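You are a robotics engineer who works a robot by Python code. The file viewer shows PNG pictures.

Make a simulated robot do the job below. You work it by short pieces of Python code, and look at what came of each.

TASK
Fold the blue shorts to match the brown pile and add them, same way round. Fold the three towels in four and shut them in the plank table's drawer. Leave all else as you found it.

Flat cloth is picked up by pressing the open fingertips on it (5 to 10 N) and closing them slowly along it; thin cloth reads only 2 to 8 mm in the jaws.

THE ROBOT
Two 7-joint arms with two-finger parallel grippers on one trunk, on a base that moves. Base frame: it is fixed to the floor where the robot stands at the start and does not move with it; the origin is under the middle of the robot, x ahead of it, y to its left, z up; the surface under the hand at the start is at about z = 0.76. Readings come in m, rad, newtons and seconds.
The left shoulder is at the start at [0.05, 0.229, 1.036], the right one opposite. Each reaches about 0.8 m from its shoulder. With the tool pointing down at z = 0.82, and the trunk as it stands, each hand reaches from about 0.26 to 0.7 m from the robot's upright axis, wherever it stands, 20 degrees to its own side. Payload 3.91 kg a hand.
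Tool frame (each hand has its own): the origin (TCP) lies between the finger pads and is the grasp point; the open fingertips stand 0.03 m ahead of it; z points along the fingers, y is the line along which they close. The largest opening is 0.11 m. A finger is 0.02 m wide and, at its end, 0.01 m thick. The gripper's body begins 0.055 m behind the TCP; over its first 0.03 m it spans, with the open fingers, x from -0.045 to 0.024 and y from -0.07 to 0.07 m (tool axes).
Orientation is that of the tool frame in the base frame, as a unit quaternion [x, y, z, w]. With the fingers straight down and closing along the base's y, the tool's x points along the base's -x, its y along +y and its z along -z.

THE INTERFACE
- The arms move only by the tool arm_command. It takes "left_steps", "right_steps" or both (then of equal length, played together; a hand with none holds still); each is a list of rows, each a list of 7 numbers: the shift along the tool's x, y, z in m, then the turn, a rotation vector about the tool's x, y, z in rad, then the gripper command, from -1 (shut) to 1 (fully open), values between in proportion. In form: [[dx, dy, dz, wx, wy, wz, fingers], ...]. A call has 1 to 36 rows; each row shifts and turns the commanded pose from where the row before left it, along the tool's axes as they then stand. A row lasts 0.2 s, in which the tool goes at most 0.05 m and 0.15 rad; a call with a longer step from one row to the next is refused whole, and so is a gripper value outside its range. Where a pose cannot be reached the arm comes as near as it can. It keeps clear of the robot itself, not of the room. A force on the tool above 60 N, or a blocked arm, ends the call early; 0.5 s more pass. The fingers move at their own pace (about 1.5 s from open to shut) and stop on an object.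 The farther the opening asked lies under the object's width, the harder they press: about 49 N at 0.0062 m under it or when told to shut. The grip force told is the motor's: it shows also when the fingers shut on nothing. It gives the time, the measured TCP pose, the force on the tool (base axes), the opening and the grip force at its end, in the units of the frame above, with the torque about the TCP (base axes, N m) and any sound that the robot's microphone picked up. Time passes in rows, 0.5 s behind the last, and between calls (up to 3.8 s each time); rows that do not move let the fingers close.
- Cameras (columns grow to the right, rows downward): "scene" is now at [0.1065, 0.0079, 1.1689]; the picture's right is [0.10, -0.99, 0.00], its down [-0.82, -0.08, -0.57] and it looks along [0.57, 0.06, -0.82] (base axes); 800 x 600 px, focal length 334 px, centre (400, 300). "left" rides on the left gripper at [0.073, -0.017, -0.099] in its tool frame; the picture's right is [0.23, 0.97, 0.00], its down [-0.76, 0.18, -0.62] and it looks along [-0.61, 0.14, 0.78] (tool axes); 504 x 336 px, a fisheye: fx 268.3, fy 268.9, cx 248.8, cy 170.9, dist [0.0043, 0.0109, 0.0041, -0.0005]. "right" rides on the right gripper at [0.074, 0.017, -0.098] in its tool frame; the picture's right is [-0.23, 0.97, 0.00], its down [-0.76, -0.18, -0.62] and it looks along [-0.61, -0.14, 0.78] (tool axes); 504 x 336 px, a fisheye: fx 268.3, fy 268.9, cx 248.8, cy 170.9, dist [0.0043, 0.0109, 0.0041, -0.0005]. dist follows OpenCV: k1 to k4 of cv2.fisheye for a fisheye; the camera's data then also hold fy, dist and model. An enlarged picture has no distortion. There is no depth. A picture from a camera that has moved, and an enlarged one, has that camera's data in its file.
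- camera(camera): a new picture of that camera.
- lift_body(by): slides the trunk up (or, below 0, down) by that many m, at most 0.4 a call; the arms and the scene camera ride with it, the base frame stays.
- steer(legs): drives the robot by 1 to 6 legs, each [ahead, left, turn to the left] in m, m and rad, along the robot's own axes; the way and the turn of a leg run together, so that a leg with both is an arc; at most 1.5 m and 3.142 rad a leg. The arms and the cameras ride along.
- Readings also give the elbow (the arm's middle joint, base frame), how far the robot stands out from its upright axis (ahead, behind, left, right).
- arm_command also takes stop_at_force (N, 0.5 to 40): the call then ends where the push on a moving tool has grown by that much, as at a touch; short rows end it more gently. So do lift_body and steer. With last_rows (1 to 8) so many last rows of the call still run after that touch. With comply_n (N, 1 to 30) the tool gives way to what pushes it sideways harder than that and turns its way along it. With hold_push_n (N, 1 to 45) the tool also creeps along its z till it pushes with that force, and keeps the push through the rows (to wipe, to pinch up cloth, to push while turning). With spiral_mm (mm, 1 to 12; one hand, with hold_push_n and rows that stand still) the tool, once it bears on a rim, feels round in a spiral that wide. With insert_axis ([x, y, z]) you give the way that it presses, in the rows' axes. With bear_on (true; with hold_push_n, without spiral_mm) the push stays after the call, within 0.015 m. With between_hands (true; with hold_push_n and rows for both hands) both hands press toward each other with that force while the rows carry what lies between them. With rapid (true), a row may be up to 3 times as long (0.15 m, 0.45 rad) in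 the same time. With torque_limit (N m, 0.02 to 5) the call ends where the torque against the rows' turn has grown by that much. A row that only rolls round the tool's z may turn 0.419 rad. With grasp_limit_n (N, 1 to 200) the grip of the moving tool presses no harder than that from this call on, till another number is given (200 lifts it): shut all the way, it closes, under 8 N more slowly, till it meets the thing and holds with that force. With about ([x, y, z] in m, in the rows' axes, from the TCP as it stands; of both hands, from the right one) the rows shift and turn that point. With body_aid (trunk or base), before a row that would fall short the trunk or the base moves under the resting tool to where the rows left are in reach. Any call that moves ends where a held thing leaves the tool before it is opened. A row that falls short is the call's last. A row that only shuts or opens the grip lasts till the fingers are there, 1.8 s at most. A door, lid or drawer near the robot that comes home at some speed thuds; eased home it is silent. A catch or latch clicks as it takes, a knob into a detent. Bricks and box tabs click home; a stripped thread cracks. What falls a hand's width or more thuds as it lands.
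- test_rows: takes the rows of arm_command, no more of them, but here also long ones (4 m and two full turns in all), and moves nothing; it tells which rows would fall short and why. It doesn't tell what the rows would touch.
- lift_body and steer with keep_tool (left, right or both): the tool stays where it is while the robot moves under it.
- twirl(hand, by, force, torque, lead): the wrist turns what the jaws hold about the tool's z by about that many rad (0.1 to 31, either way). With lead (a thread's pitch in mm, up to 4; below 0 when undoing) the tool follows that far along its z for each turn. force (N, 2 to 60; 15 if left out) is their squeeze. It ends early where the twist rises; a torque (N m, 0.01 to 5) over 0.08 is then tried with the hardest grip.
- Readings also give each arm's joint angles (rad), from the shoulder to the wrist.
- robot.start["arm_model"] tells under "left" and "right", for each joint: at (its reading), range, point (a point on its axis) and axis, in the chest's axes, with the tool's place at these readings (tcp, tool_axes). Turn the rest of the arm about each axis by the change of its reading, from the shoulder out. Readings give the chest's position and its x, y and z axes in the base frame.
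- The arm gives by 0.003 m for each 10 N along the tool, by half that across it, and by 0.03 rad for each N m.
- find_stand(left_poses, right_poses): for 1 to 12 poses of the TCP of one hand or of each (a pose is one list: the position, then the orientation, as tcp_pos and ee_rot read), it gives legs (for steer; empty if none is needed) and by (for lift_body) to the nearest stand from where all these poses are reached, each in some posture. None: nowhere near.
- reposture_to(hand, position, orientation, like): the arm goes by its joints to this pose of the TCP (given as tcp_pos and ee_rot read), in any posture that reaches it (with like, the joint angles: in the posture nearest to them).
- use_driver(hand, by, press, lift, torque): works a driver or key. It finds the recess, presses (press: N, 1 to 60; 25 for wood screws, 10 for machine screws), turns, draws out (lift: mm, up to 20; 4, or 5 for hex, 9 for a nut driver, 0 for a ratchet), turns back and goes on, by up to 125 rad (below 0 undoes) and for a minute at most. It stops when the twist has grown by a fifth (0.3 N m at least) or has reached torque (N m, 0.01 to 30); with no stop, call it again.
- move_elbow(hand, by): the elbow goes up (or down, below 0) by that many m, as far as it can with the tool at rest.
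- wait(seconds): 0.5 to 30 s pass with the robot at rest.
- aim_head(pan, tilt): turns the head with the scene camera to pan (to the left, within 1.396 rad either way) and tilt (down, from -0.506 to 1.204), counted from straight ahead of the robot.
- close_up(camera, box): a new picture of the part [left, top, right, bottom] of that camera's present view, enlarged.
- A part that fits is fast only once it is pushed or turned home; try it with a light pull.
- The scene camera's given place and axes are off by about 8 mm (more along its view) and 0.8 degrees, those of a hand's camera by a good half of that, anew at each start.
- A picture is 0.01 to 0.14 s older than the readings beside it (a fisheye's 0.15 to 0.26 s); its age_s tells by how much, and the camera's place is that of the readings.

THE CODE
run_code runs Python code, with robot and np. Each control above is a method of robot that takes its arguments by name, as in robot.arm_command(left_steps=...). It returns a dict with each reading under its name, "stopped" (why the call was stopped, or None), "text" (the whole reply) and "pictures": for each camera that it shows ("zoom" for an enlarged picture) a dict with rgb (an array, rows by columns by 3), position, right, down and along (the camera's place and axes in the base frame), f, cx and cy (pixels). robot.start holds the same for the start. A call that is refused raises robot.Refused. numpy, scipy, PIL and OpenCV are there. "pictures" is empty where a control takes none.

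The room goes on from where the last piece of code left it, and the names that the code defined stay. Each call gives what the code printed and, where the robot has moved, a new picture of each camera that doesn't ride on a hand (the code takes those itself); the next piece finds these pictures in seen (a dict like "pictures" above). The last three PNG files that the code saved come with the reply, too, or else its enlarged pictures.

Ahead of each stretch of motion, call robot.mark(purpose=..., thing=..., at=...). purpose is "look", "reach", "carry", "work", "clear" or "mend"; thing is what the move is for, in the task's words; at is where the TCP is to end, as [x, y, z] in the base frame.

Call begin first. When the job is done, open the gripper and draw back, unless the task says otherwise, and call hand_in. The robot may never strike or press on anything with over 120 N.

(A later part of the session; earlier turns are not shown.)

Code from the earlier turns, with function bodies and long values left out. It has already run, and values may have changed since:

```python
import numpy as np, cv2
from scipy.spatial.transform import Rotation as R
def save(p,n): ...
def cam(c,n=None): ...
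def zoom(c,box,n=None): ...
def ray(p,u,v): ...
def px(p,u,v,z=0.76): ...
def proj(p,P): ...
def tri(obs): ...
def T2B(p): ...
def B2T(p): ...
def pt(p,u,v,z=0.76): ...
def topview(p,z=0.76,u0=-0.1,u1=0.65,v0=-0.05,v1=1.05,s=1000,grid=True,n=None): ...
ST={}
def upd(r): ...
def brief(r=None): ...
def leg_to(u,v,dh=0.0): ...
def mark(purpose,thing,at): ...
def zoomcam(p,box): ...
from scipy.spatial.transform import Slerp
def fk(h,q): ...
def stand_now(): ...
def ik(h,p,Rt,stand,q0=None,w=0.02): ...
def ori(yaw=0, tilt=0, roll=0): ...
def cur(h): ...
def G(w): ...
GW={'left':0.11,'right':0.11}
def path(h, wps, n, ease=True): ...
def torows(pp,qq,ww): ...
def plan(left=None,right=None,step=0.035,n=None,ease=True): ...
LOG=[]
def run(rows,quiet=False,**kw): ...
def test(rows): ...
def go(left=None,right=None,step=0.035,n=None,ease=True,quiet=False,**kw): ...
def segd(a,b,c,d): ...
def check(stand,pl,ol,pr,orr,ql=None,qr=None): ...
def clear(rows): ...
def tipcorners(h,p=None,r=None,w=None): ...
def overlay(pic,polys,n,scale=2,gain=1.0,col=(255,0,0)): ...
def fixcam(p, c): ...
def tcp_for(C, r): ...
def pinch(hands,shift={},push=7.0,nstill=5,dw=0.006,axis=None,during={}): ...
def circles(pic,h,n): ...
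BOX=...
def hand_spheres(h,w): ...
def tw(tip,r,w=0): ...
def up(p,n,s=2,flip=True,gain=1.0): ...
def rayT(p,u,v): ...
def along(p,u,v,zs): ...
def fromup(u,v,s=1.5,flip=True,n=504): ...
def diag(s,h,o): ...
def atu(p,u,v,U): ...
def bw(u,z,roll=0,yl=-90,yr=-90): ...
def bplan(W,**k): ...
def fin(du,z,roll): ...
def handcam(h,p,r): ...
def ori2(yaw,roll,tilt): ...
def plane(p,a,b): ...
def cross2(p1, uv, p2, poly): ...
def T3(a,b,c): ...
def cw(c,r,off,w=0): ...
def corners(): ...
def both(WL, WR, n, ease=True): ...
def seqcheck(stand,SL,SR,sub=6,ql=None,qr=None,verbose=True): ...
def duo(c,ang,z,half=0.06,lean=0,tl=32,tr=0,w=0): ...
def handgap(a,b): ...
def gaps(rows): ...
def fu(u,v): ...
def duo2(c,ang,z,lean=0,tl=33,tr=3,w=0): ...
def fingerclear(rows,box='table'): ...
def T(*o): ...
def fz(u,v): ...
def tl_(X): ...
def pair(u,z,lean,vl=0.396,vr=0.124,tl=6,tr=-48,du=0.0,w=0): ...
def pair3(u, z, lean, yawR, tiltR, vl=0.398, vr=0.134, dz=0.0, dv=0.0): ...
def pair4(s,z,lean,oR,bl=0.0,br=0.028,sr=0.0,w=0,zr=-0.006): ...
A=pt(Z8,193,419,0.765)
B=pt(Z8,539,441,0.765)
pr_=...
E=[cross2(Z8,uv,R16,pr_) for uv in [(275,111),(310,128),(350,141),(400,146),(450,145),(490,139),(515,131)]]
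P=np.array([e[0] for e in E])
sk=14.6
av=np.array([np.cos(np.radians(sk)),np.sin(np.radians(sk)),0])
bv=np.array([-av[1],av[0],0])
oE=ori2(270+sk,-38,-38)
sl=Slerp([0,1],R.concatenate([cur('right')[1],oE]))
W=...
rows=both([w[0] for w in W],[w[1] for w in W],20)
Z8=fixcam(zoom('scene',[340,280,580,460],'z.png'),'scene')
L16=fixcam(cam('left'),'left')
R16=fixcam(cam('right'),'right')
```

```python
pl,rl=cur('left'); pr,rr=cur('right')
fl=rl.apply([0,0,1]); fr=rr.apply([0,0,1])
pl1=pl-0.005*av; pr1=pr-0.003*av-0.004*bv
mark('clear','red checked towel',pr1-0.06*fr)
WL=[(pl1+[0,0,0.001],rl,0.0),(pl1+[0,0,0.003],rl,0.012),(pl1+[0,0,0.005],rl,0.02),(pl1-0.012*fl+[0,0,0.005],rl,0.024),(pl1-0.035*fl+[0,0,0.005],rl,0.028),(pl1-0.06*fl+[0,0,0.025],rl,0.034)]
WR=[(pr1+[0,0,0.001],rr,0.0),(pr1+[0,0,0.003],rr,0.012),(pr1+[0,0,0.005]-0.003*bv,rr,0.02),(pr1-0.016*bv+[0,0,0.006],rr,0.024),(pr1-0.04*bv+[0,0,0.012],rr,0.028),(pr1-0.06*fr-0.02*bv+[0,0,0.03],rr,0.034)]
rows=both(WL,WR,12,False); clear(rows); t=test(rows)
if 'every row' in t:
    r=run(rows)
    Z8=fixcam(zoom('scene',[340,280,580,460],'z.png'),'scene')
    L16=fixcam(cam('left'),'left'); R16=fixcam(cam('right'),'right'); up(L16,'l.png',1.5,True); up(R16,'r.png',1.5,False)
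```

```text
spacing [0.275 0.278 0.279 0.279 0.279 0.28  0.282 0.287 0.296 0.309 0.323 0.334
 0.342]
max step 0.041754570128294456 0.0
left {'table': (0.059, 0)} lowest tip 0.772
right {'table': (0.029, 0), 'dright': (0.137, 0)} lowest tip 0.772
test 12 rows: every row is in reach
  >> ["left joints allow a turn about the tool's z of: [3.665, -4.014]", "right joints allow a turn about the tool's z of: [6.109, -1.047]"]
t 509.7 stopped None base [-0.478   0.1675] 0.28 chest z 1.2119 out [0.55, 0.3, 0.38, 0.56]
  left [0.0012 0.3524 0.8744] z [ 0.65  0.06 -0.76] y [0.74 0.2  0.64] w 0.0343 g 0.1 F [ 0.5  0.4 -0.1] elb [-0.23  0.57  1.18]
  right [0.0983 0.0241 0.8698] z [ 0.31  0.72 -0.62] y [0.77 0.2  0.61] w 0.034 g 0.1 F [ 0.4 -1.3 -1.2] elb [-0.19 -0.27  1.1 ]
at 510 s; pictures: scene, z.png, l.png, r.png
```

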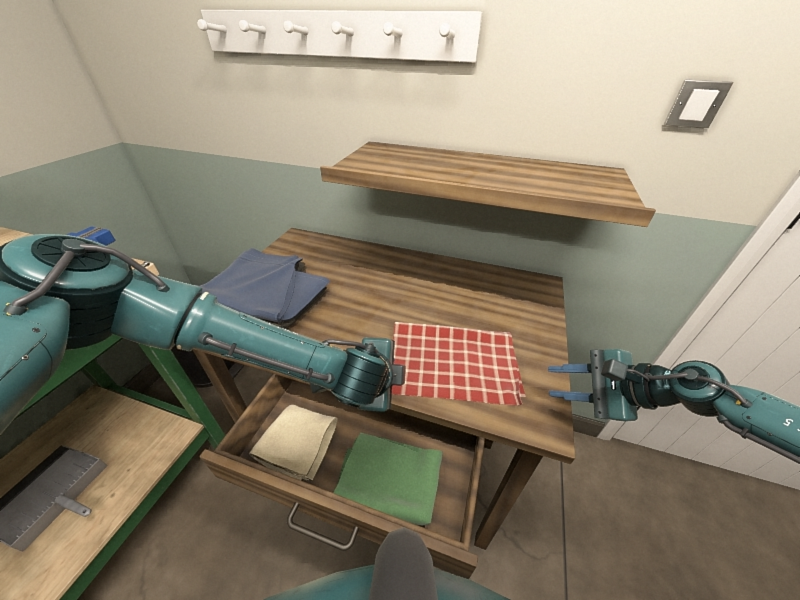

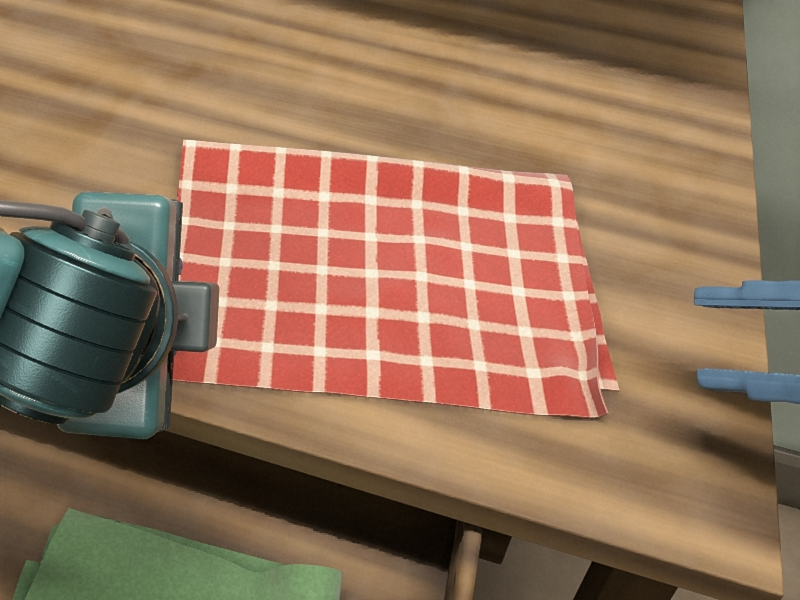

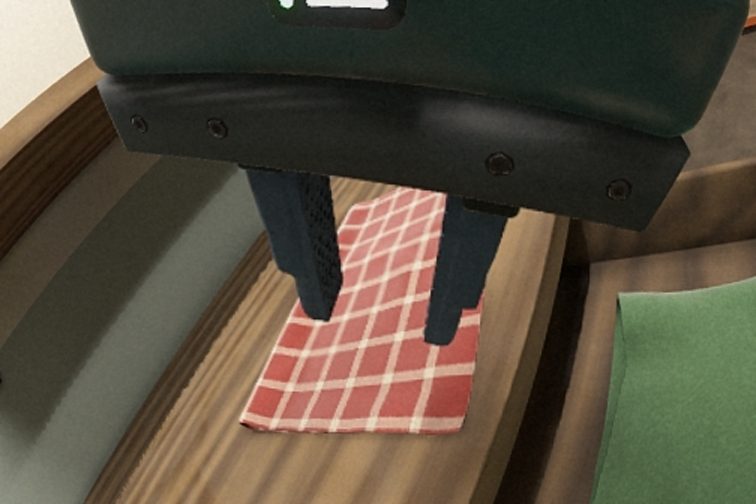

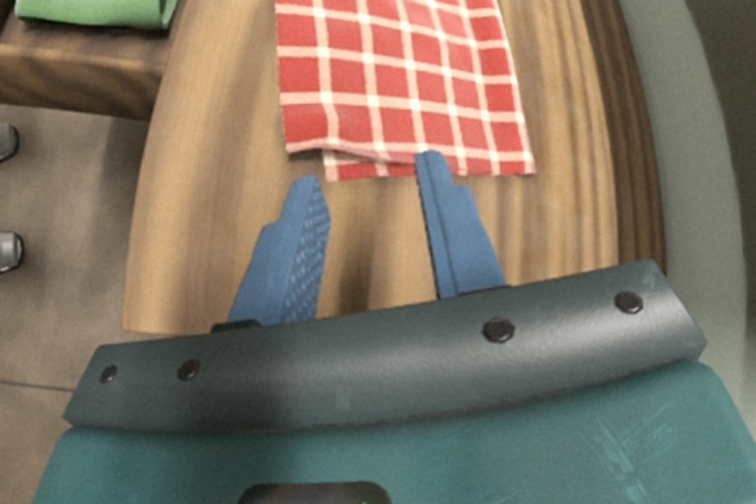

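```python
Q=[pt(Z8,*uv,0.767) for uv in[(183,141),(570,175),(606,415),(619,390),(175,381)]]; print(Q)
print('L',[pt(L16,*fu(*uv),0.767) for uv in[(239,424),(461,430)]],'R',[pt(R16,u/1.5,v/1.5,0.767) for u,v in[(536,172),(288,152),(328,180)]])
S=fixcam(cam('scene'),'scene'); print('panel top front',pt(S,201,458,0.724),pt(S,477,567,0.724),'inner',pt(S,300,478,0.707))
WL=[tw((-0.07,0.385,0.83),ori2(-85,-18,4),0.03),tw((-0.128,0.40,0.76),ori2(-90,0,3),0.022),tw((-0.138,0.40,0.692),ori2(-90,3,3),0.02)]
rows=plan(left=WL,step=0.03); clear(rows); fingerclear(rows,'drawerfront'); fingerclear(rows); t=test(rows)
```

```text
[array([0.2354, 0.4199, 0.767 ]), array([0.296 , 0.1295, 0.767 ]), array([0.0892, 0.0925, 0.767 ]), array([0.1104, 0.0857, 0.767 ]), array([0.0262, 0.3519, 0.767 ])]
L [array([0.2418, 0.4148, 0.767 ]), array([0.0287, 0.369 , 0.767 ])] R [array([0.3128, 0.1177, 0.767 ]), array([0.0971, 0.0846, 0.767 ]), array([0.1228, 0.0722, 0.767 ])]
panel top front [-0.1993  0.6614  0.724 ] [-0.1968  0.1346  0.724 ] inner [-0.1652  0.4692  0.707 ]
left {'table': (0.084, 10), 'drawerfront': (0.047, 10), 'dfloor': (0.131, 10)} lowest tip 0.690
left drawerfront finger clearance 0.009
left table finger clearance 0.073
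test 11 rows: every row is in reach
at 510 s; pictures: scene
```

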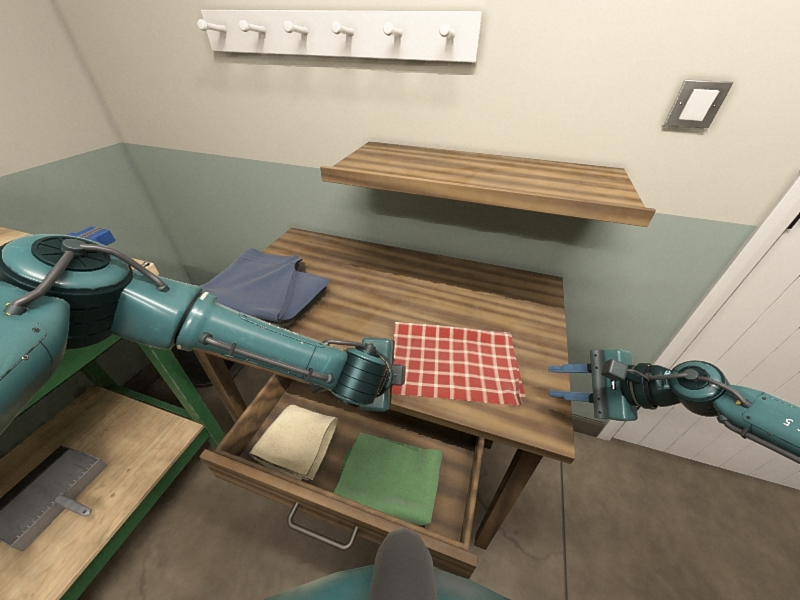

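```python
mark('reach','drawer',WL[-1][0])
r=run(rows)
tgt=tw((-0.207,0.40,0.692),ori2(-90,3,3),0.02)
rows=plan(left=[tgt],n=6,ease=False); t=test(rows)
if 'every row' in t:
    mark('work','drawer',tgt[0])
    r=run(rows,stop_at_force=26)
    S=fixcam(cam('scene'),'scene')
```

```text
>> ["left joints allow a turn about the tool's z of: [2.269, -3.84]"]
t 512.4 stopped None base [-0.4781  0.1674] 0.28 chest z 1.2116 out [0.55, 0.3, 0.41, 0.56]
  left [-0.1369  0.4021  0.7211] z [-0.05 -0.05 -1.  ] y [ 1.    0.   -0.05] w 0.0215 g 0.0 F [0.4 0.6 0. ] elb [-0.26  0.58  1.12]
  right [0.0983 0.0239 0.8702] z [ 0.31  0.72 -0.62] y [0.77 0.2  0.61] w 0.034 g 0.1 F [ 0.3 -1.2 -1. ] elb [-0.19 -0.27  1.1 ]
test 6 rows: every row is in reach
  >> ["left joints allow a turn about the tool's z of: [2.793, -4.538]"]
t 515.5 stopped None base [-0.478   0.1673] 0.28 chest z 1.2115 out [0.55, 0.3, 0.44, 0.56]
  left [-0.1985  0.4006  0.7225] z [-0.04 -0.05 -1.  ] y [ 1.    0.   -0.04] w 0.0203 g 0.0 F [12.5 -1.3 -3.9] elb [-0.29  0.61  1.11]
  right [0.0988 0.0239 0.8695] z [ 0.31  0.72 -0.62] y [0.77 0.2  0.61] w 0.034 g 0.1 F [ 0.3 -1.4 -1. ] elb [-0.19 -0.27  1.1 ]
at 516 s; pictures: scene
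```

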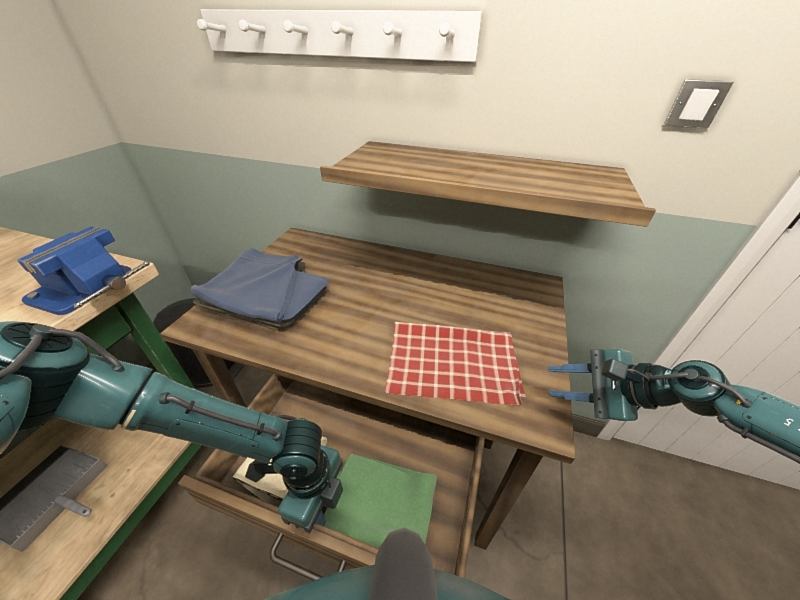

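```python
S=fixcam(cam('scene'),'scene'); print('panel top front',pt(S,180,483,0.724))
for k,b in(('drawerfront',([-0.252,0.13,0.625],[-0.219,0.67,0.726])),('dleft',([-0.25,0.646,0.625],[0.02,0.66,0.709])),('dright',([-0.25,0.13,0.625],[0.02,0.147,0.709])),('dfloor',([-0.25,0.138,0.6],[0.02,0.66,0.636]))): BOX[k]=b
s0=stand_now(); cm=(0.162,0.2495); angP=192.5
for hd,cz,tl,tr in((28,1.11,34,16),(31,1.11,36,14),(28,1.15,36,18)):
    vc=0.31; hf=0.074
    seq=[duo(cm,angP,0.83,hf,tl=tl,tr=tr),duo(cm,angP,0.768,hf,tl=tl,tr=tr),duo((0.15,0.25),angP,0.92,hf,tl=tl,tr=tr),duo((0.06,0.28),140,0.92,hf,tl=28,tr=6),duo((-0.03,vc),90,0.89,hf,tl=22,tr=0),duo((-0.03,vc),90,0.77,hf,tl=22,tr=0,lean=-8),duo((-0.19,vc),90,0.68,hf,tl=18,tr=-4,lean=-8)]
    print(hd,cz,[float(handgap(*s)[0]) for s in seq])
    seqcheck((s0[0],s0[1],np.radians(hd),cz),[s[0] for s in seq],[s[1] for s in seq],qr=[1.6,0,-1.7,0.6,-1.5,1.1,-2.4],ql=[1.0,0,-1.3,1.2,0.5,-1.4,1.0])
print(ST['left_joint angles'],ST['right_joint angles'])
```

```text
panel top front [-0.2475  0.6628  0.724 ]
28 1.11 [0.027, 0.027, 0.027, 0.041, 0.047, 0.047, 0.052]
L [ 1.12 -0.35 -1.3   1.01  0.48 -1.36  1.02] e0.000/0.00 elb [-0.26  0.41  0.99] | R [ 1.51  0.43 -1.72  0.87 -1.69  1.2  -2.38] e0.000/0.00 elb [-0.02  0.03  1.09] gap 0.14 wr 0.45 0.66
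L [ 1.04 -0.37 -1.37  0.89  0.43 -1.22  1.05] e0.000/0.00 elb [-0.26  0.39  0.97] | R [ 1.4   0.38 -1.73  0.77 -1.71  1.09 -2.41] e0.000/0.00 elb [-0.02  0.04  1.06] gap 0.14 wr 0.45 0.66
L [ 1.34 -0.31 -1.31  1.15  0.7  -1.5   1.09] e0.000/0.00 elb [-0.24  0.43  1.05] | R [ 1.67  0.48 -1.7   0.99 -1.65  1.35 -2.34] e0.000/0.00 elb [-0.02  0.01  1.14] gap 0.14 wr 0.44 0.65
L [ 1.34  0.23 -1.26  1.54  1.31 -1.32  0.06] e0.000/0.00 elb [-0.3   0.58  1.05] | R [ 1.71  0.61 -1.7   1.37 -1.55  1.58 -1.21] e0.000/0.00 elb [-0.02 -0.03  1.14] gap 0.16 wr 0.46 0.58
L [ 1.35  0.24 -1.26  1.26  1.62 -1.56 -1.07] e0.000/0.00 elb [-0.3   0.58  1.05] | R [ 1.68  0.73 -1.71  1.91 -1.51  1.49  0.09] e0.000/0.00 elb [-0.02 -0.06  1.13] gap 0.16 wr 0.54 0.45
L [ 1.11  0.29 -1.3   1.31  1.4  -1.29 -1.17] e0.000/0.00 elb [-0.33  0.59  0.98] | R [ 1.4   0.69 -1.77  1.92 -1.95  1.36  0.23] e0.000/0.00 elb [-0.02 -0.05  1.06] gap 0.16 wr 0.51 0.42
L [ 0.77  0.64 -1.35  1.86  1.05 -1.18 -0.94] e0.000/0.00 elb [-0.46  0.63  0.93] | R [ 1.03  0.53 -1.85  2.13 -2.43  1.43  0.67] e0.000/0.00 elb [-0.05 -0.02  0.96] gap 0.16 wr 0.38 0.26
31 1.11 [0.035, 0.035, 0.035, 0.041, 0.047, 0.047, 0.052]
L [ 1.27 -0.37 -1.56  1.    0.7  -1.22  1.17] e0.003/0.01 elb [-0.26  0.42  1.03] | R [ 1.52  0.51 -1.72  0.91 -1.67  1.22 -2.38] e0.000/0.00 elb [-0.01  0.03  1.09] gap 0.15 wr 0.44 0.67
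L [ 1.13 -0.37 -1.57  0.92  0.57 -1.12  1.16] e0.007/0.03 elb [-0.27  0.41  0.99] | R [ 1.41  0.46 -1.73  0.82 -1.69  1.12 -2.4 ] e0.000/0.00 elb [-0.01  0.04  1.06] gap 0.15 wr 0.44 0.67
L [ 1.49 -0.34 -1.52  1.12  0.89 -1.35  1.19] e0.000/0.00 elb [-0.25  0.43  1.09] | R [ 1.68  0.56 -1.7   1.02 -1.63  1.38 -2.34] e0.000/0.00 elb [-0.01  0.01  1.14] gap 0.15 wr 0.43 0.65
L [ 1.52  0.19 -1.49  1.48  1.49 -1.15  0.05] e0.000/0.00 elb [-0.31  0.58  1.1 ] | R [ 1.71  0.7  -1.7   1.44 -1.55  1.59 -1.18] e0.000/0.00 elb [-0.01 -0.03  1.14] gap 0.16 wr 0.46 0.58
L [ 1.49  0.18 -1.49  1.18  1.82 -1.43 -1.13] e0.000/0.00 elb [-0.31  0.58  1.09] | R [ 1.68  0.81 -1.71  1.96 -1.52  1.49  0.12] e0.000/0.00 elb [-0.01 -0.06  1.13] gap 0.16 wr 0.54 0.45
L [ 1.26  0.23 -1.53  1.24  1.59 -1.16 -1.2 ] e0.000/0.00 elb [-0.33  0.59  1.02] | R [ 1.39  0.76 -1.77  1.97 -1.96  1.36  0.26] e0.000/0.00 elb [-0.01 -0.05  1.06] gap 0.16 wr 0.51 0.42
L [ 0.97  0.59 -1.59  1.82  1.15 -1.06 -0.9 ] e0.000/0.00 elb [-0.44  0.64  0.96] | R [ 1.02  0.57 -1.85  2.16 -2.45  1.43  0.71] e0.000/0.00 elb [-0.04 -0.01  0.96] gap 0.16 wr 0.38 0.26
28 1.15 [0.027, 0.027, 0.027, 0.041, 0.047, 0.047, 0.052]
L [ 1.02 -0.35 -1.31  0.97  0.36 -1.27  1.04] e0.000/0.00 elb [-0.27  0.4   1.01] | R [ 1.44  0.43 -1.73  0.87 -1.76  1.1  -2.34] e0.000/0.00 elb [-0.02  0.03  1.11] gap 0.14 wr 0.44 0.65
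L [ 1.05 -0.37 -1.56  0.82  0.49 -1.07  1.17] e0.001/0.01 elb [-0.27  0.39  1.01] | R [ 1.33  0.35 -1.74  0.72 -1.76  0.99 -2.39] e0.000/0.00 elb [-0.03  0.05  1.08] gap 0.15 wr 0.44 0.65
L [ 1.36 -0.28 -1.5   1.17  0.75 -1.37  1.21] e0.000/0.00 elb [-0.24  0.44  1.09] | R [ 1.6   0.5  -1.71  1.04 -1.72  1.26 -2.29] e0.000/0.00 elb [-0.02  0.01  1.16] gap 0.15 wr 0.43 0.64
L [ 1.4   0.26 -1.47  1.53  1.37 -1.14  0.08] e0.000/0.00 elb [-0.3   0.59  1.1 ] | R [ 1.63  0.62 -1.71  1.37 -1.6   1.52 -1.2 ] e0.000/0.00 elb [-0.02 -0.03  1.16] gap 0.16 wr 0.46 0.58
L [ 1.39  0.26 -1.47  1.24  1.73 -1.39 -1.12] e0.000/0.00 elb [-0.3   0.59  1.1 ] | R [ 1.59  0.72 -1.72  1.9  -1.61  1.44  0.1 ] e0.000/0.00 elb [-0.02 -0.06  1.15] gap 0.16 wr 0.54 0.45
L [ 1.16  0.29 -1.5   1.24  1.52 -1.11 -1.21] e0.000/0.00 elb [-0.33  0.59  1.03] | R [ 1.3   0.66 -1.78  1.86 -2.03  1.31  0.22] e0.000/0.00 elb [-0.03 -0.05  1.08] gap 0.16 wr 0.51 0.42
L [ 0.86  0.62 -1.56  1.76  1.08 -1.   -0.92] e0.000/0.00 elb [-0.44  0.63  0.98] | R [ 0.93  0.51 -1.85  2.02 -2.51  1.37  0.64] e0.000/0.00 elb [-0.07 -0.02  0.98] gap 0.16 wr 0.38 0.26
[1.234, 0.543, -2.19, 1.731, 1.115, -0.852, -0.421] [0.716, 1.122, -1.141, 1.52, -1.066, 0.525, -1.997]
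at 516 s; pictures: none, as the robot has not moved
```

```python
hf=0.074
hov=duo(cm,angP,0.81,hf,tl=34,tr=14,w=0.06)
dh=np.radians(24.5)-s0[2]; Rz=R.from_euler('z',-dh); ax=np.array([s0[0],s0[1],0])
def pre(w,off=(0,0,0)): return (ax+Rz.apply(w[0]+np.array(off)-ax)+[0,0,0.095],Rz*w[1],w[2])
pl,rl=cur('left'); pr,rr=cur('right')
eL=pre(hov[0],(-0.05,0.06,0.02)); eR=pre(hov[1],(-0.02,-0.02,0.01))
sL=Slerp([0,1],R.concatenate([rl,eL[1]])); sR=Slerp([0,1],R.concatenate([rr,eR[1]]))
WL=[(pl+[0.022,0,0.055],sL(0.03),0.025),(np.array([-0.10,0.34,0.885]),sL(0.5),0.045),eL]
WR=[(pr+[0.025,0.025,0.03],sR(0.3),0.04),(pr+[0.065,0.065,0.06],sR(0.65),0.05),eR]
rows=both(WL,WR,22); clear(rows); fingerclear(rows,'drawerfront'); g=gaps(rows); t=test(rows)
```

```text
spacing [0.505 0.504 0.503 0.501 0.499 0.495 0.491 0.486 0.48  0.471 0.456 0.437
 0.415 0.392 0.37  0.347 0.323 0.297 0.272 0.248 0.226 0.206 0.19 ]
max step 0.027971744041204193 0.13516336404324658
left {'table': (0.142, 6), 'drawerfront': (0.046, 0), 'dfloor': (0.134, 0)} lowest tip 0.694
right {'shelf': (0.081, 21), 'table': (0.104, 0), 'lip': (0.081, 21)} lowest tip 0.831
left drawerfront finger clearance 0.000
right drawerfront finger clearance 0.333
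hand gaps [0.392, 0.389, 0.386, 0.381, 0.376, 0.37, 0.363, 0.356, 0.353, 0.345, 0.331, 0.311, 0.287, 0.26, 0.233, 0.204, 0.176, 0.147, 0.121, 0.096, 0.074, 0.057]
test 22 rows: every row is in reach
at 516 s; pictures: scene
```

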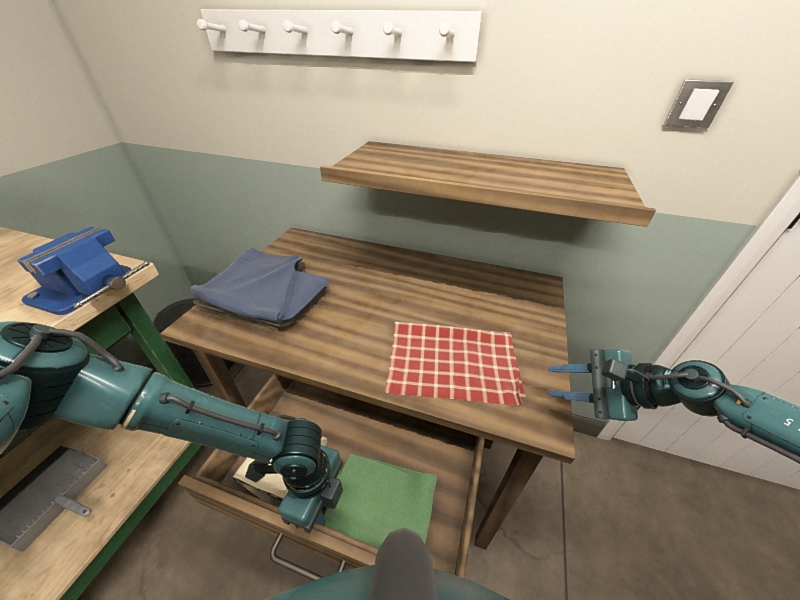

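```python
mark('reach','red checked towel',duo(cm,angP,0.768,hf,tl=34,tr=14)[1][0])
d=rl.inv().apply([0.009,0,0.0])
WL2=[(w[0]-[0.009,0,0],w[1],w[2]) for w in WL]; WL2[0]=(pl+[0.016,0,0.055],WL[0][1],0.024)
rows=both(WL2,WR,22)
rows['left_steps']=[[*map(float,d),0,0,0,G(0.02)]]+rows['left_steps']; rows['right_steps']=[[0,0,0,0,0,0,G(GW['right'])]]+rows['right_steps']
t=test(rows)
if 'every row' in t:
    r=run(rows)
    r=robot.steer(legs=[[0,0,float(dh)]]); upd(r); print(r['stopped'])
    r=robot.lift_body(by=-0.09); upd(r); print(r['stopped']); brief()
    L14=fixcam(cam('left'),'left'); R14=fixcam(cam('right'),'right'); up(L14,'l.png',1.5,True); up(R14,'r.png',1.5,True)
```

```text
spacing [0.505 0.504 0.503 0.502 0.5   0.497 0.493 0.489 0.484 0.476 0.461 0.442
 0.421 0.399 0.377 0.354 0.33  0.305 0.28  0.256 0.234 0.214 0.198]
max step 0.027837144969379904 0.13516336404324658
test 23 rows: every row is in reach
  >> ["left joints allow a turn about the tool's z of: [4.712, -2.443]", "right joints allow a turn about the tool's z of: [5.76, -0.524]"]
t 520.6 stopped None base [-0.4781  0.1674] 0.28 chest z 1.2117 out [0.68, 0.3, 0.3, 0.39]
  left [0.032  0.2168 0.9478] z [ 0.54  0.04 -0.84] y [-0.08  1.   -0.01] w 0.0583 g 0.0 F [0.1 0.1 0. ] elb [-0.2   0.48  1.14]
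  right [0.2095 0.1424 0.945 ] z [ 0.24  0.02 -0.97] y [-0.07  1.   -0.  ] w 0.0601 g 0.0 F [ 0.6 -1.   0.5] elb [-0.06 -0.06  1.17]
None
None
t 523.4 stopped None base [-0.4776  0.1717] 0.426 chest z 1.1224 out [0.68, 0.3, 0.3, 0.39]
  left [0.019  0.2902 0.8585] z [ 0.54  0.11 -0.84] y [-0.22  0.98 -0.01] w 0.0583 g 0.0 F [ 0.5  0.4 -0.6] elb [-0.25  0.52  1.05]
  right [0.2063 0.2425 0.8559] z [ 0.24  0.05 -0.97] y [-0.22  0.98  0.  ] w 0.0601 g 0.1 F [ 0.2 -0.9  0.4] elb [-0.03  0.01  1.08]
at 523 s; pictures: scene, l.png, r.png
```

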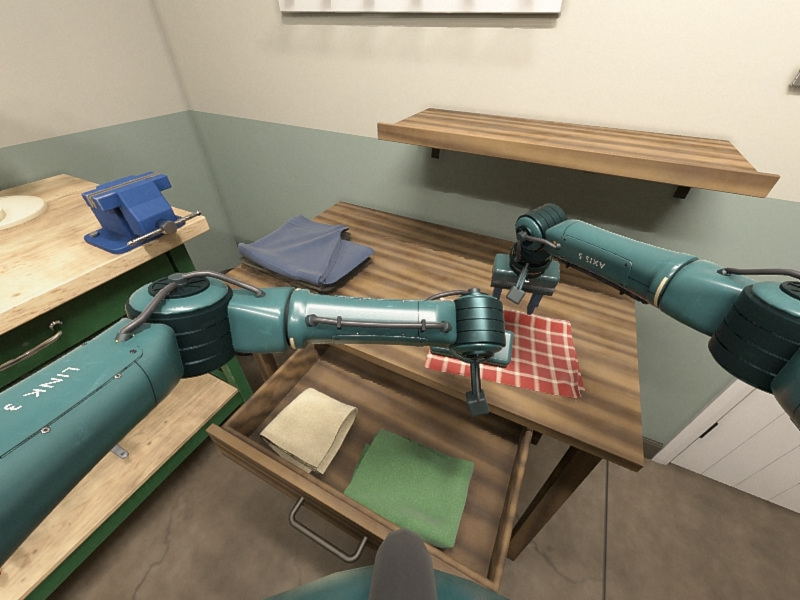

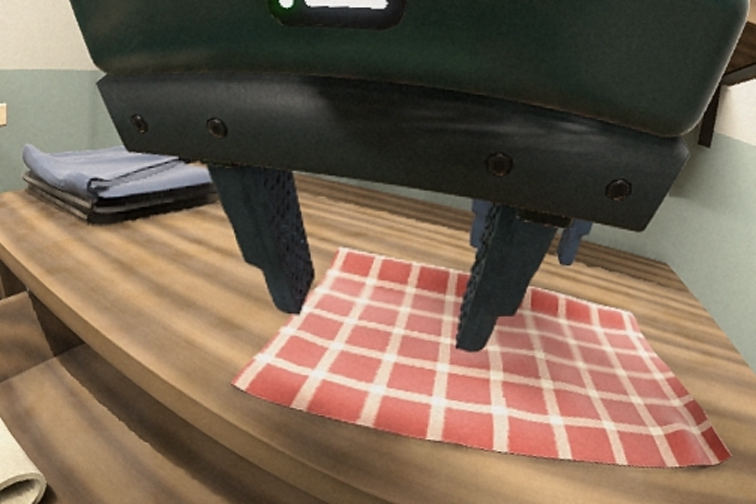

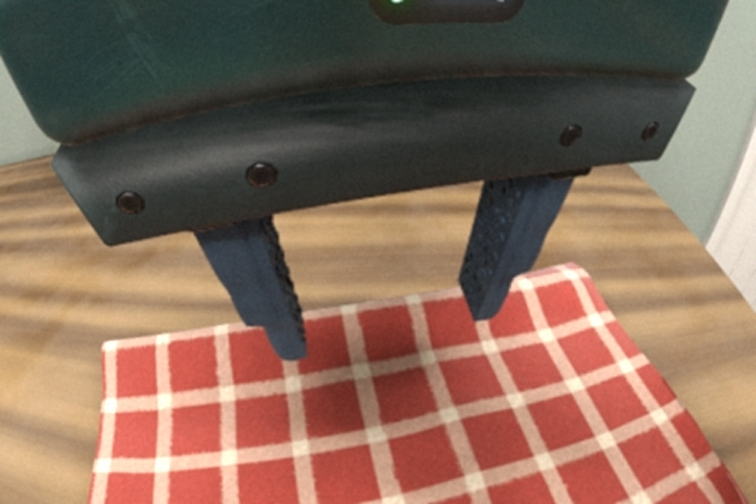

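```python
r5=[pt(R14,*fu(*uv),0.767) for uv in[(349,306),(362,370),(377,433),(390,500)]]; print('R stripe5',r5)
print('R corners',[pt(R14,*fu(*uv),0.767) for uv in[(103,343),(581,266)]])
l5=[pt(L14,*fu(*uv),0.767) for uv in[(501,451),(499,413),(497,375)]]; print('L stripe5',l5)
print('L corners',[pt(L14,*fu(*uv),0.767) for uv in[(230,383),(731,457),(339,247),(631,312)]])
Z4=fixcam(zoom('scene',[410,290,610,420],'z.png'),'scene')
```

```text
R stripe5 [array([0.2797, 0.2684, 0.767 ]), array([0.2324, 0.2588, 0.767 ]), array([0.1959, 0.2508, 0.767 ]), array([0.1635, 0.2453, 0.767 ])]
R corners [array([0.246 , 0.4305, 0.767 ]), array([0.3051, 0.1133, 0.767 ])]
L stripe5 [array([0.0562, 0.2319, 0.767 ]), array([0.0842, 0.2377, 0.767 ]), array([0.1195, 0.2447, 0.767 ])]
L corners [array([0.0289, 0.3665, 0.767 ]), array([0.0944, 0.0898, 0.767 ]), array([0.2543, 0.4276, 0.767 ]), array([0.2905, 0.1285, 0.767 ])]
at 523 s; pictures: z.png
```

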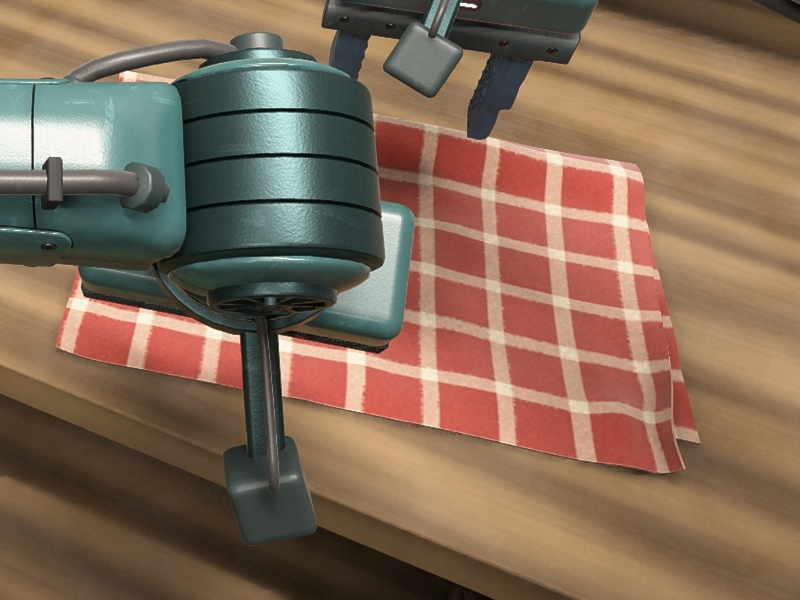

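```python
cm=(0.1725,0.2495); angP=191.8; hf=0.071
a,b=duo(cm,angP,0.772,hf,tl=36,tr=12,w=0.05); a=(a[0]+[0,0,0.004],a[1],a[2]); b=(b[0]+[0,0,0.001],b[1],b[2])
a1=(a[0]+[-0.012,0.008,0.025],a[1],0.052); b1=(b[0]+[-0.004,-0.004,0.025],b[1],0.052)
rows=both([a1,a],[b1,b],7); clear(rows); g=gaps(rows); t=test(rows)
if 'every row' in t and g>0.02:
    mark('reach','red checked towel',b[0])
    r=run(rows)
    r=pinch(['left','right'],push=8,nstill=5,dw=0.006)
    L14=fixcam(cam('left'),'left'); R14=fixcam(cam('right'),'right'); up(L14,'l.png',1.5,True); up(R14,'r.png',1.5,True)
```

```text
spacing [0.194 0.182 0.17  0.162 0.157 0.155 0.153 0.153]
max step 0.027610833136544704 0.01684525818076679
left {'table': (0.062, 6), 'dright': (0.115, 6)} lowest tip 0.770
right {'shelf': (0.08, 2), 'table': (0.084, 6), 'lip': (0.08, 2)} lowest tip 0.771
hand gaps [0.048, 0.04, 0.041, 0.038, 0.035, 0.033, 0.033]
test 7 rows: right hand would fall short: row 6 (row 6: joint 4 at its end (1 is at the shoulder); short by 0.008 m and 0.0 rad; the last pose is in reach with the trunk moved by -0.05 m; with body_aid the robot looks for a place from which the rows are in reach)
at 523 s; pictures: scene
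```

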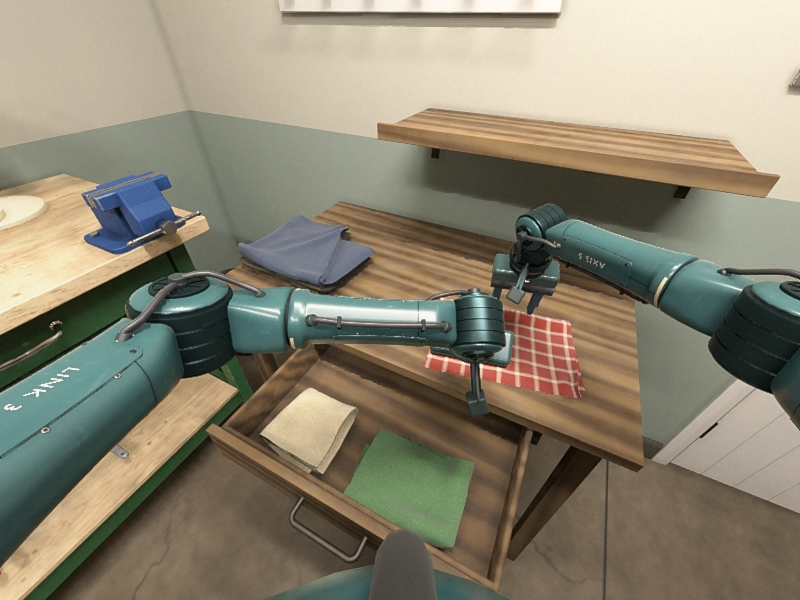

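```python
r=robot.lift_body(by=-0.033); upd(r); print(r['stopped'])
a,b=duo(cm,angP,0.772,hf,tl=38,tr=15,w=0.05); a=(a[0]+[0,0,0.004],a[1],a[2]); b=(b[0]+[0,0,0.001],b[1],b[2])
a1=(a[0]+[-0.012,0.008,0.014],a[1],0.052); b1=(b[0]+[-0.004,-0.004,0.014],b[1],0.052)
rows=both([a1,a],[b1,b],7); clear(rows); g=gaps(rows); t=test(rows)
if 'every row' in t and g>0.02:
    r=run(rows)
    r=pinch(['left','right'],push=8,nstill=5,dw=0.006)
    L14=fixcam(cam('left'),'left'); R14=fixcam(cam('right'),'right'); up(L14,'l.png',1.5,True); up(R14,'r.png',1.5,True)
```

```text
None
spacing [0.194 0.182 0.169 0.161 0.157 0.154 0.153 0.152]
max step 0.02572349511898736 0.028164035958783917
left {'table': (0.059, 6), 'dright': (0.11, 6)} lowest tip 0.770
right {'shelf': (0.095, 3), 'table': (0.083, 6), 'lip': (0.095, 3)} lowest tip 0.770
hand gaps [0.047, 0.038, 0.039, 0.035, 0.032, 0.03, 0.03]
test 7 rows: every row is in reach
  >> ["left joints allow a turn about the tool's z of: [4.538, -2.094]", "right joints allow a turn about the tool's z of: [5.585, -0.349]"]
t 526.3 stopped None base [-0.4776  0.1717] 0.426 chest z 1.0888 out [0.72, 0.3, 0.3, 0.33]
  left [0.0849 0.2309 0.7986] z [ 0.6   0.13 -0.79] y [-0.21  0.98  0.  ] w 0.0507 g 0.1 F [0.2 0.3 0.2] elb [-0.23  0.42  1.  ]
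  right [0.2349 0.2628 0.801 ] z [ 0.25  0.06 -0.97] y [-0.21  0.98  0.  ] w 0.0501 g 0.0 F [ 0.6 -0.7  0.3] elb [-0.05  0.07  1.03]
  >> ["left joints allow a turn about the tool's z of: [4.538, -2.094]", "right joints allow a turn about the tool's z of: [5.585, -0.349]", 'stopped in row 13 (left hand): the held thing left the tool; the commanded pose is now the measured one']
t 530.8 stopped stopped in row 13 (left hand): the held thing left the tool; the commanded pose is now the measured one base [-0.4775  0.1716] 0.426 chest z 1.0886 out [0.72, 0.3, 0.3, 0.33]
  left [0.088  0.2324 0.7913] z [ 0.61  0.12 -0.78] y [-0.2   0.98 -0.  ] w 0.0112 g 0.0 F [0.2 0.2 1.3] elb [-0.23  0.42  1.  ]
  right [0.233  0.2641 0.7979] z [ 0.25  0.06 -0.97] y [-0.21  0.98  0.  ] w 0.0089 g 38.1 F [-0.4 -0.5  3.3] elb [-0.05  0.07  1.03]
at 531 s; pictures: scene, l.png, r.png
```

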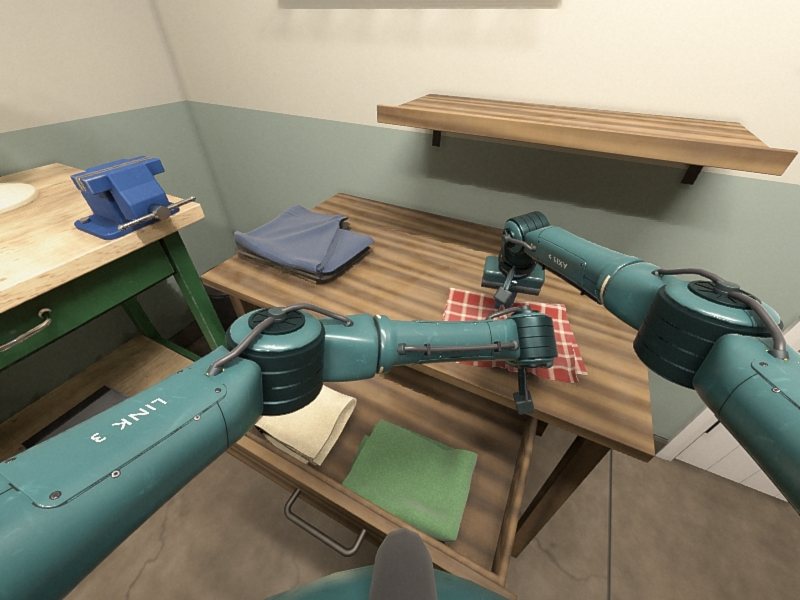

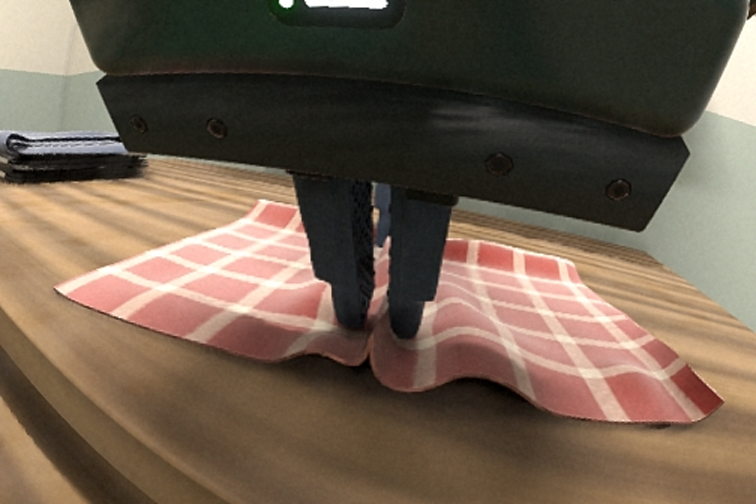

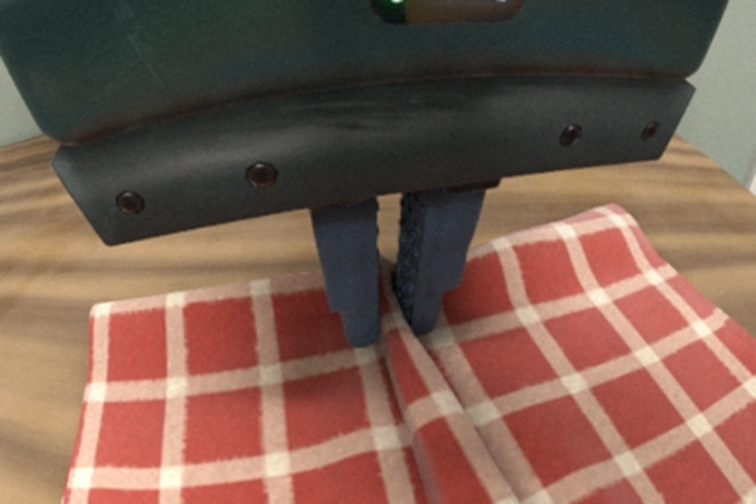

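```python
ZL=fixcam(zoom('left',[190,50,320,190]),'left'); up(ZL,'zl.png',1.5,True,1.6)
ZR=fixcam(zoom('right',[170,10,330,190]),'right'); up(ZR,'zr.png',1.5,True,1.3)
print(LOG[-1])
```

```text
time: 530.8
left_tcp_pos: [0.4956, -0.1337, 0.7913]
left_ee_rot: [0.079, 0.94, -0.028, 0.33]
left_wrist_force: [0.3, 0.1, 1.3]
left_mean force: [0.44, 1.14, 6.54]
left_ft_torque: [-0.02, 0.05, -0.02]
left_width: 0.0112
left_gripper_force: 0.0
left_joint angles: [1.265, -0.271, -1.684, 0.99, 0.682, -1.121, 1.285]
left_elbow: [0.2651, 0.158, 0.9978]
right_tcp_pos: [0.6423, -0.1562, 0.7979]
right_ee_rot: [0.078, 0.988, -0.008, 0.131]
right_wrist_force: [-0.5, -0.3, 3.3]
right_mean force: [0.53, -0.66, 7.09]
right_ft_torque: [0.11, 0.07, 0.05]
right_width: 0.0089
right_gripper_force: 38.1
right_joint angles: [1.382, 0.204, -1.541, 0.518, -1.794, 1.18, -2.569]
right_elbow: [0.312, -0.24, 1.031]
left joints allow a turn about the tool's z of: [4.538, -2.094]
right joints allow a turn about the tool's z of: [5.585, -0.349]
trunk travel left (down, up): [-0.309, 0.194]
robot x, y, heading: [-0.054, 0.0127, 0.059]
stands out: [0.72, 0.3, 0.3, 0.33]
chest position: [-0.057, 0.0115, 1.0886]
chest axes: [[0.9982, 0.0592, 0.0006], [-0.0592, 0.9982, -0.0002], [-0.0007, 0.0002, 1.0]]
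head pan, tilt: [0.052, 0.7]
stopped in row 13 (left hand): the held thing left the tool; the commanded pose is now the measured one
at 531 s; pictures: zl.png, zr.png
```

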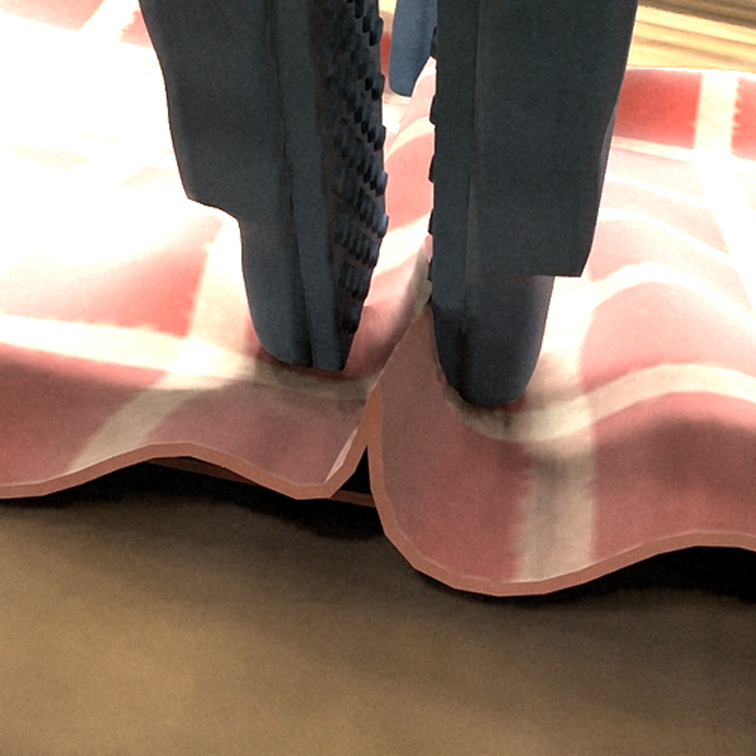

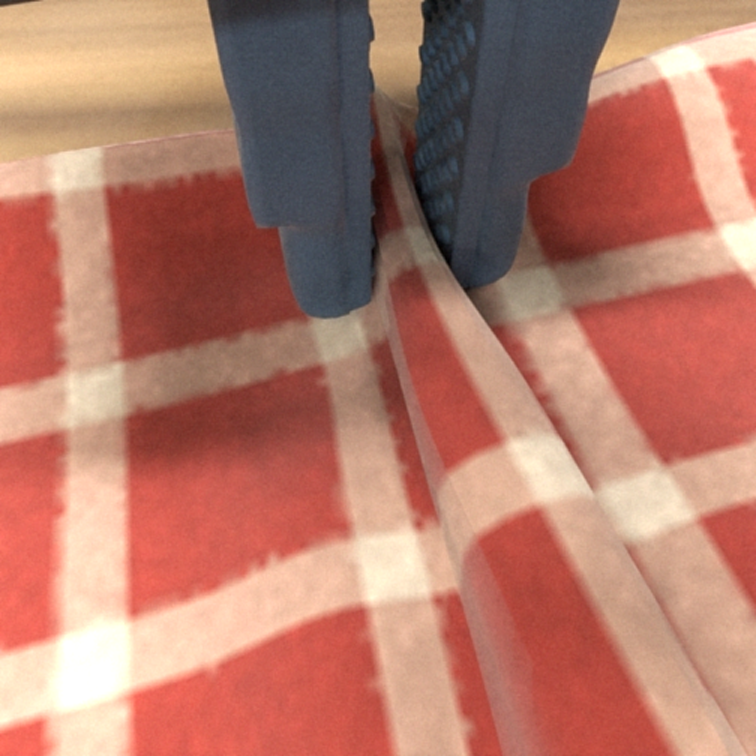

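```python
rows={}; ax_=[]
for h,w in(('left',0.0112),('right',0.0)):
    rows[h+'_steps']=[[0,0,0,0,0,0,G(w)]]*2+[[0,0,0,0,0,0,-1]]*3; ax_.append(cur(h)[1].inv().apply([0,0,-1]))
a_=np.mean(ax_,0); a_/=np.linalg.norm(a_)
r=run(rows,hold_push_n=7,insert_axis=[float(x) for x in a_])
ZL=fixcam(zoom('left',[190,50,320,190]),'left'); up(ZL,'zl.png',1.5,True,1.6)
ZR=fixcam(zoom('right',[170,10,330,190]),'right'); up(ZR,'zr.png',1.5,True,1.3)
```

```text
>> ["left joints allow a turn about the tool's z of: [4.538, -2.094]", "right joints allow a turn about the tool's z of: [5.585, -0.349]"]
t 537.2 stopped None base [-0.4776  0.1717] 0.426 chest z 1.0887 out [0.72, 0.3, 0.3, 0.33]
  left [0.0881 0.2315 0.7907] z [ 0.61  0.12 -0.78] y [-0.2   0.98 -0.  ] w 0.0022 g 8.7 F [-0.  -1.   7.8] elb [-0.23  0.42  1.  ]
  right [0.2326 0.2638 0.7978] z [ 0.25  0.06 -0.97] y [-0.21  0.98  0.01] w 0.0083 g 41.3 F [ 0.7 -1.1  6.5] elb [-0.05  0.07  1.03]
at 537 s; pictures: scene, zl.png, zr.png
```

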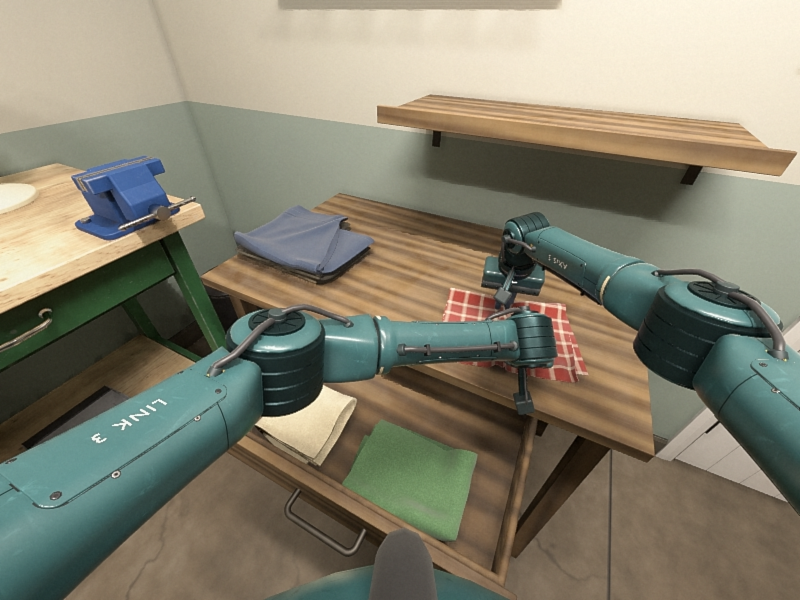

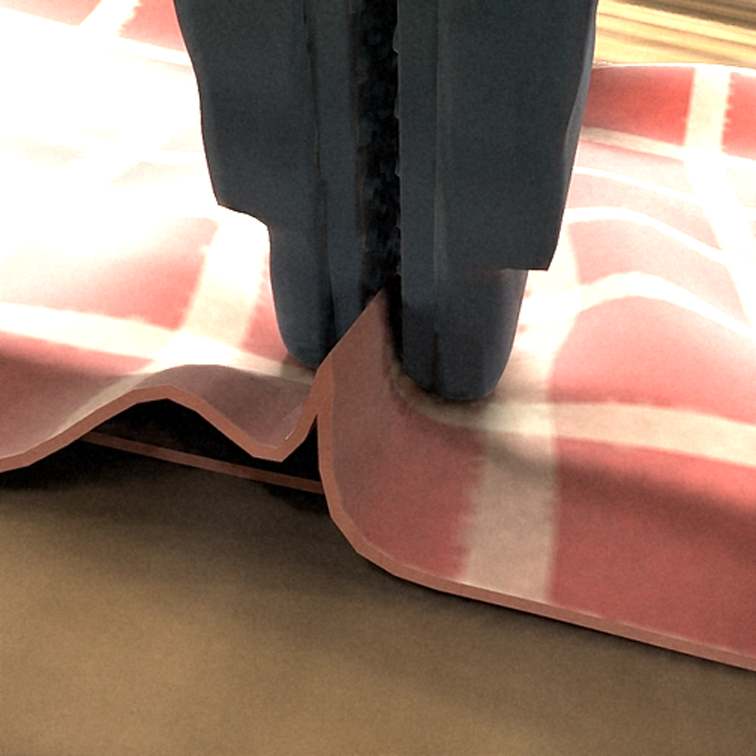

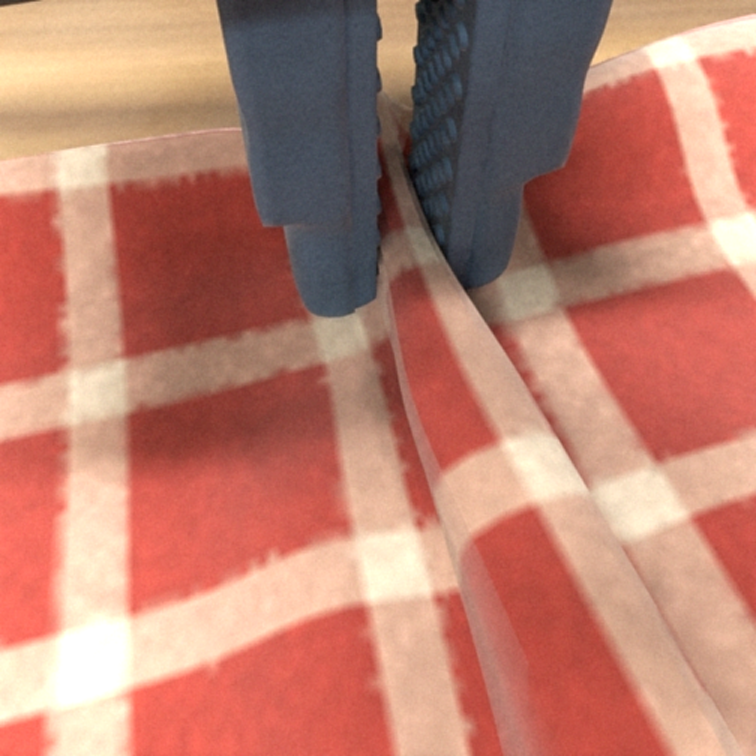

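```python
mark('mend','red checked towel',cur('left')[0])
a_=cur('left')[1].inv().apply([0,0,-1])
rows={'left_steps':[[0,0,0,0,0,0,G(w)] for w in (0.008,0.015,0.022,0.029,0.036,0.043,0.05,0.052,0.052)]}
r=run(rows,hold_push_n=4,insert_axis=[float(x) for x in a_])
ZL=fixcam(zoom('left',[130,20,380,200]),'left'); up(ZL,'zl.png',1.5,True,1.4)
R14=fixcam(cam('right'),'right'); up(R14,'r.png',1.5,True)
```

```text
>> ["left joints allow a turn about the tool's z of: [4.538, -2.094]"]
t 545.7 stopped None base [-0.4776  0.1717] 0.426 chest z 1.0887 out [0.72, 0.3, 0.3, 0.33]
  left [0.0886 0.2321 0.7908] z [ 0.61  0.13 -0.78] y [-0.2   0.98  0.  ] w 0.0499 g 0.2 F [-0.3 -0.3  4.9] elb [-0.23  0.42  1.  ]
  right [0.2327 0.2637 0.7978] z [ 0.25  0.06 -0.97] y [-0.21  0.98  0.01] w 0.0083 g 41.4 F [ 0.  -0.9  6.4] elb [-0.05  0.07  1.03]
at 546 s; pictures: scene, zl.png, r.png
```

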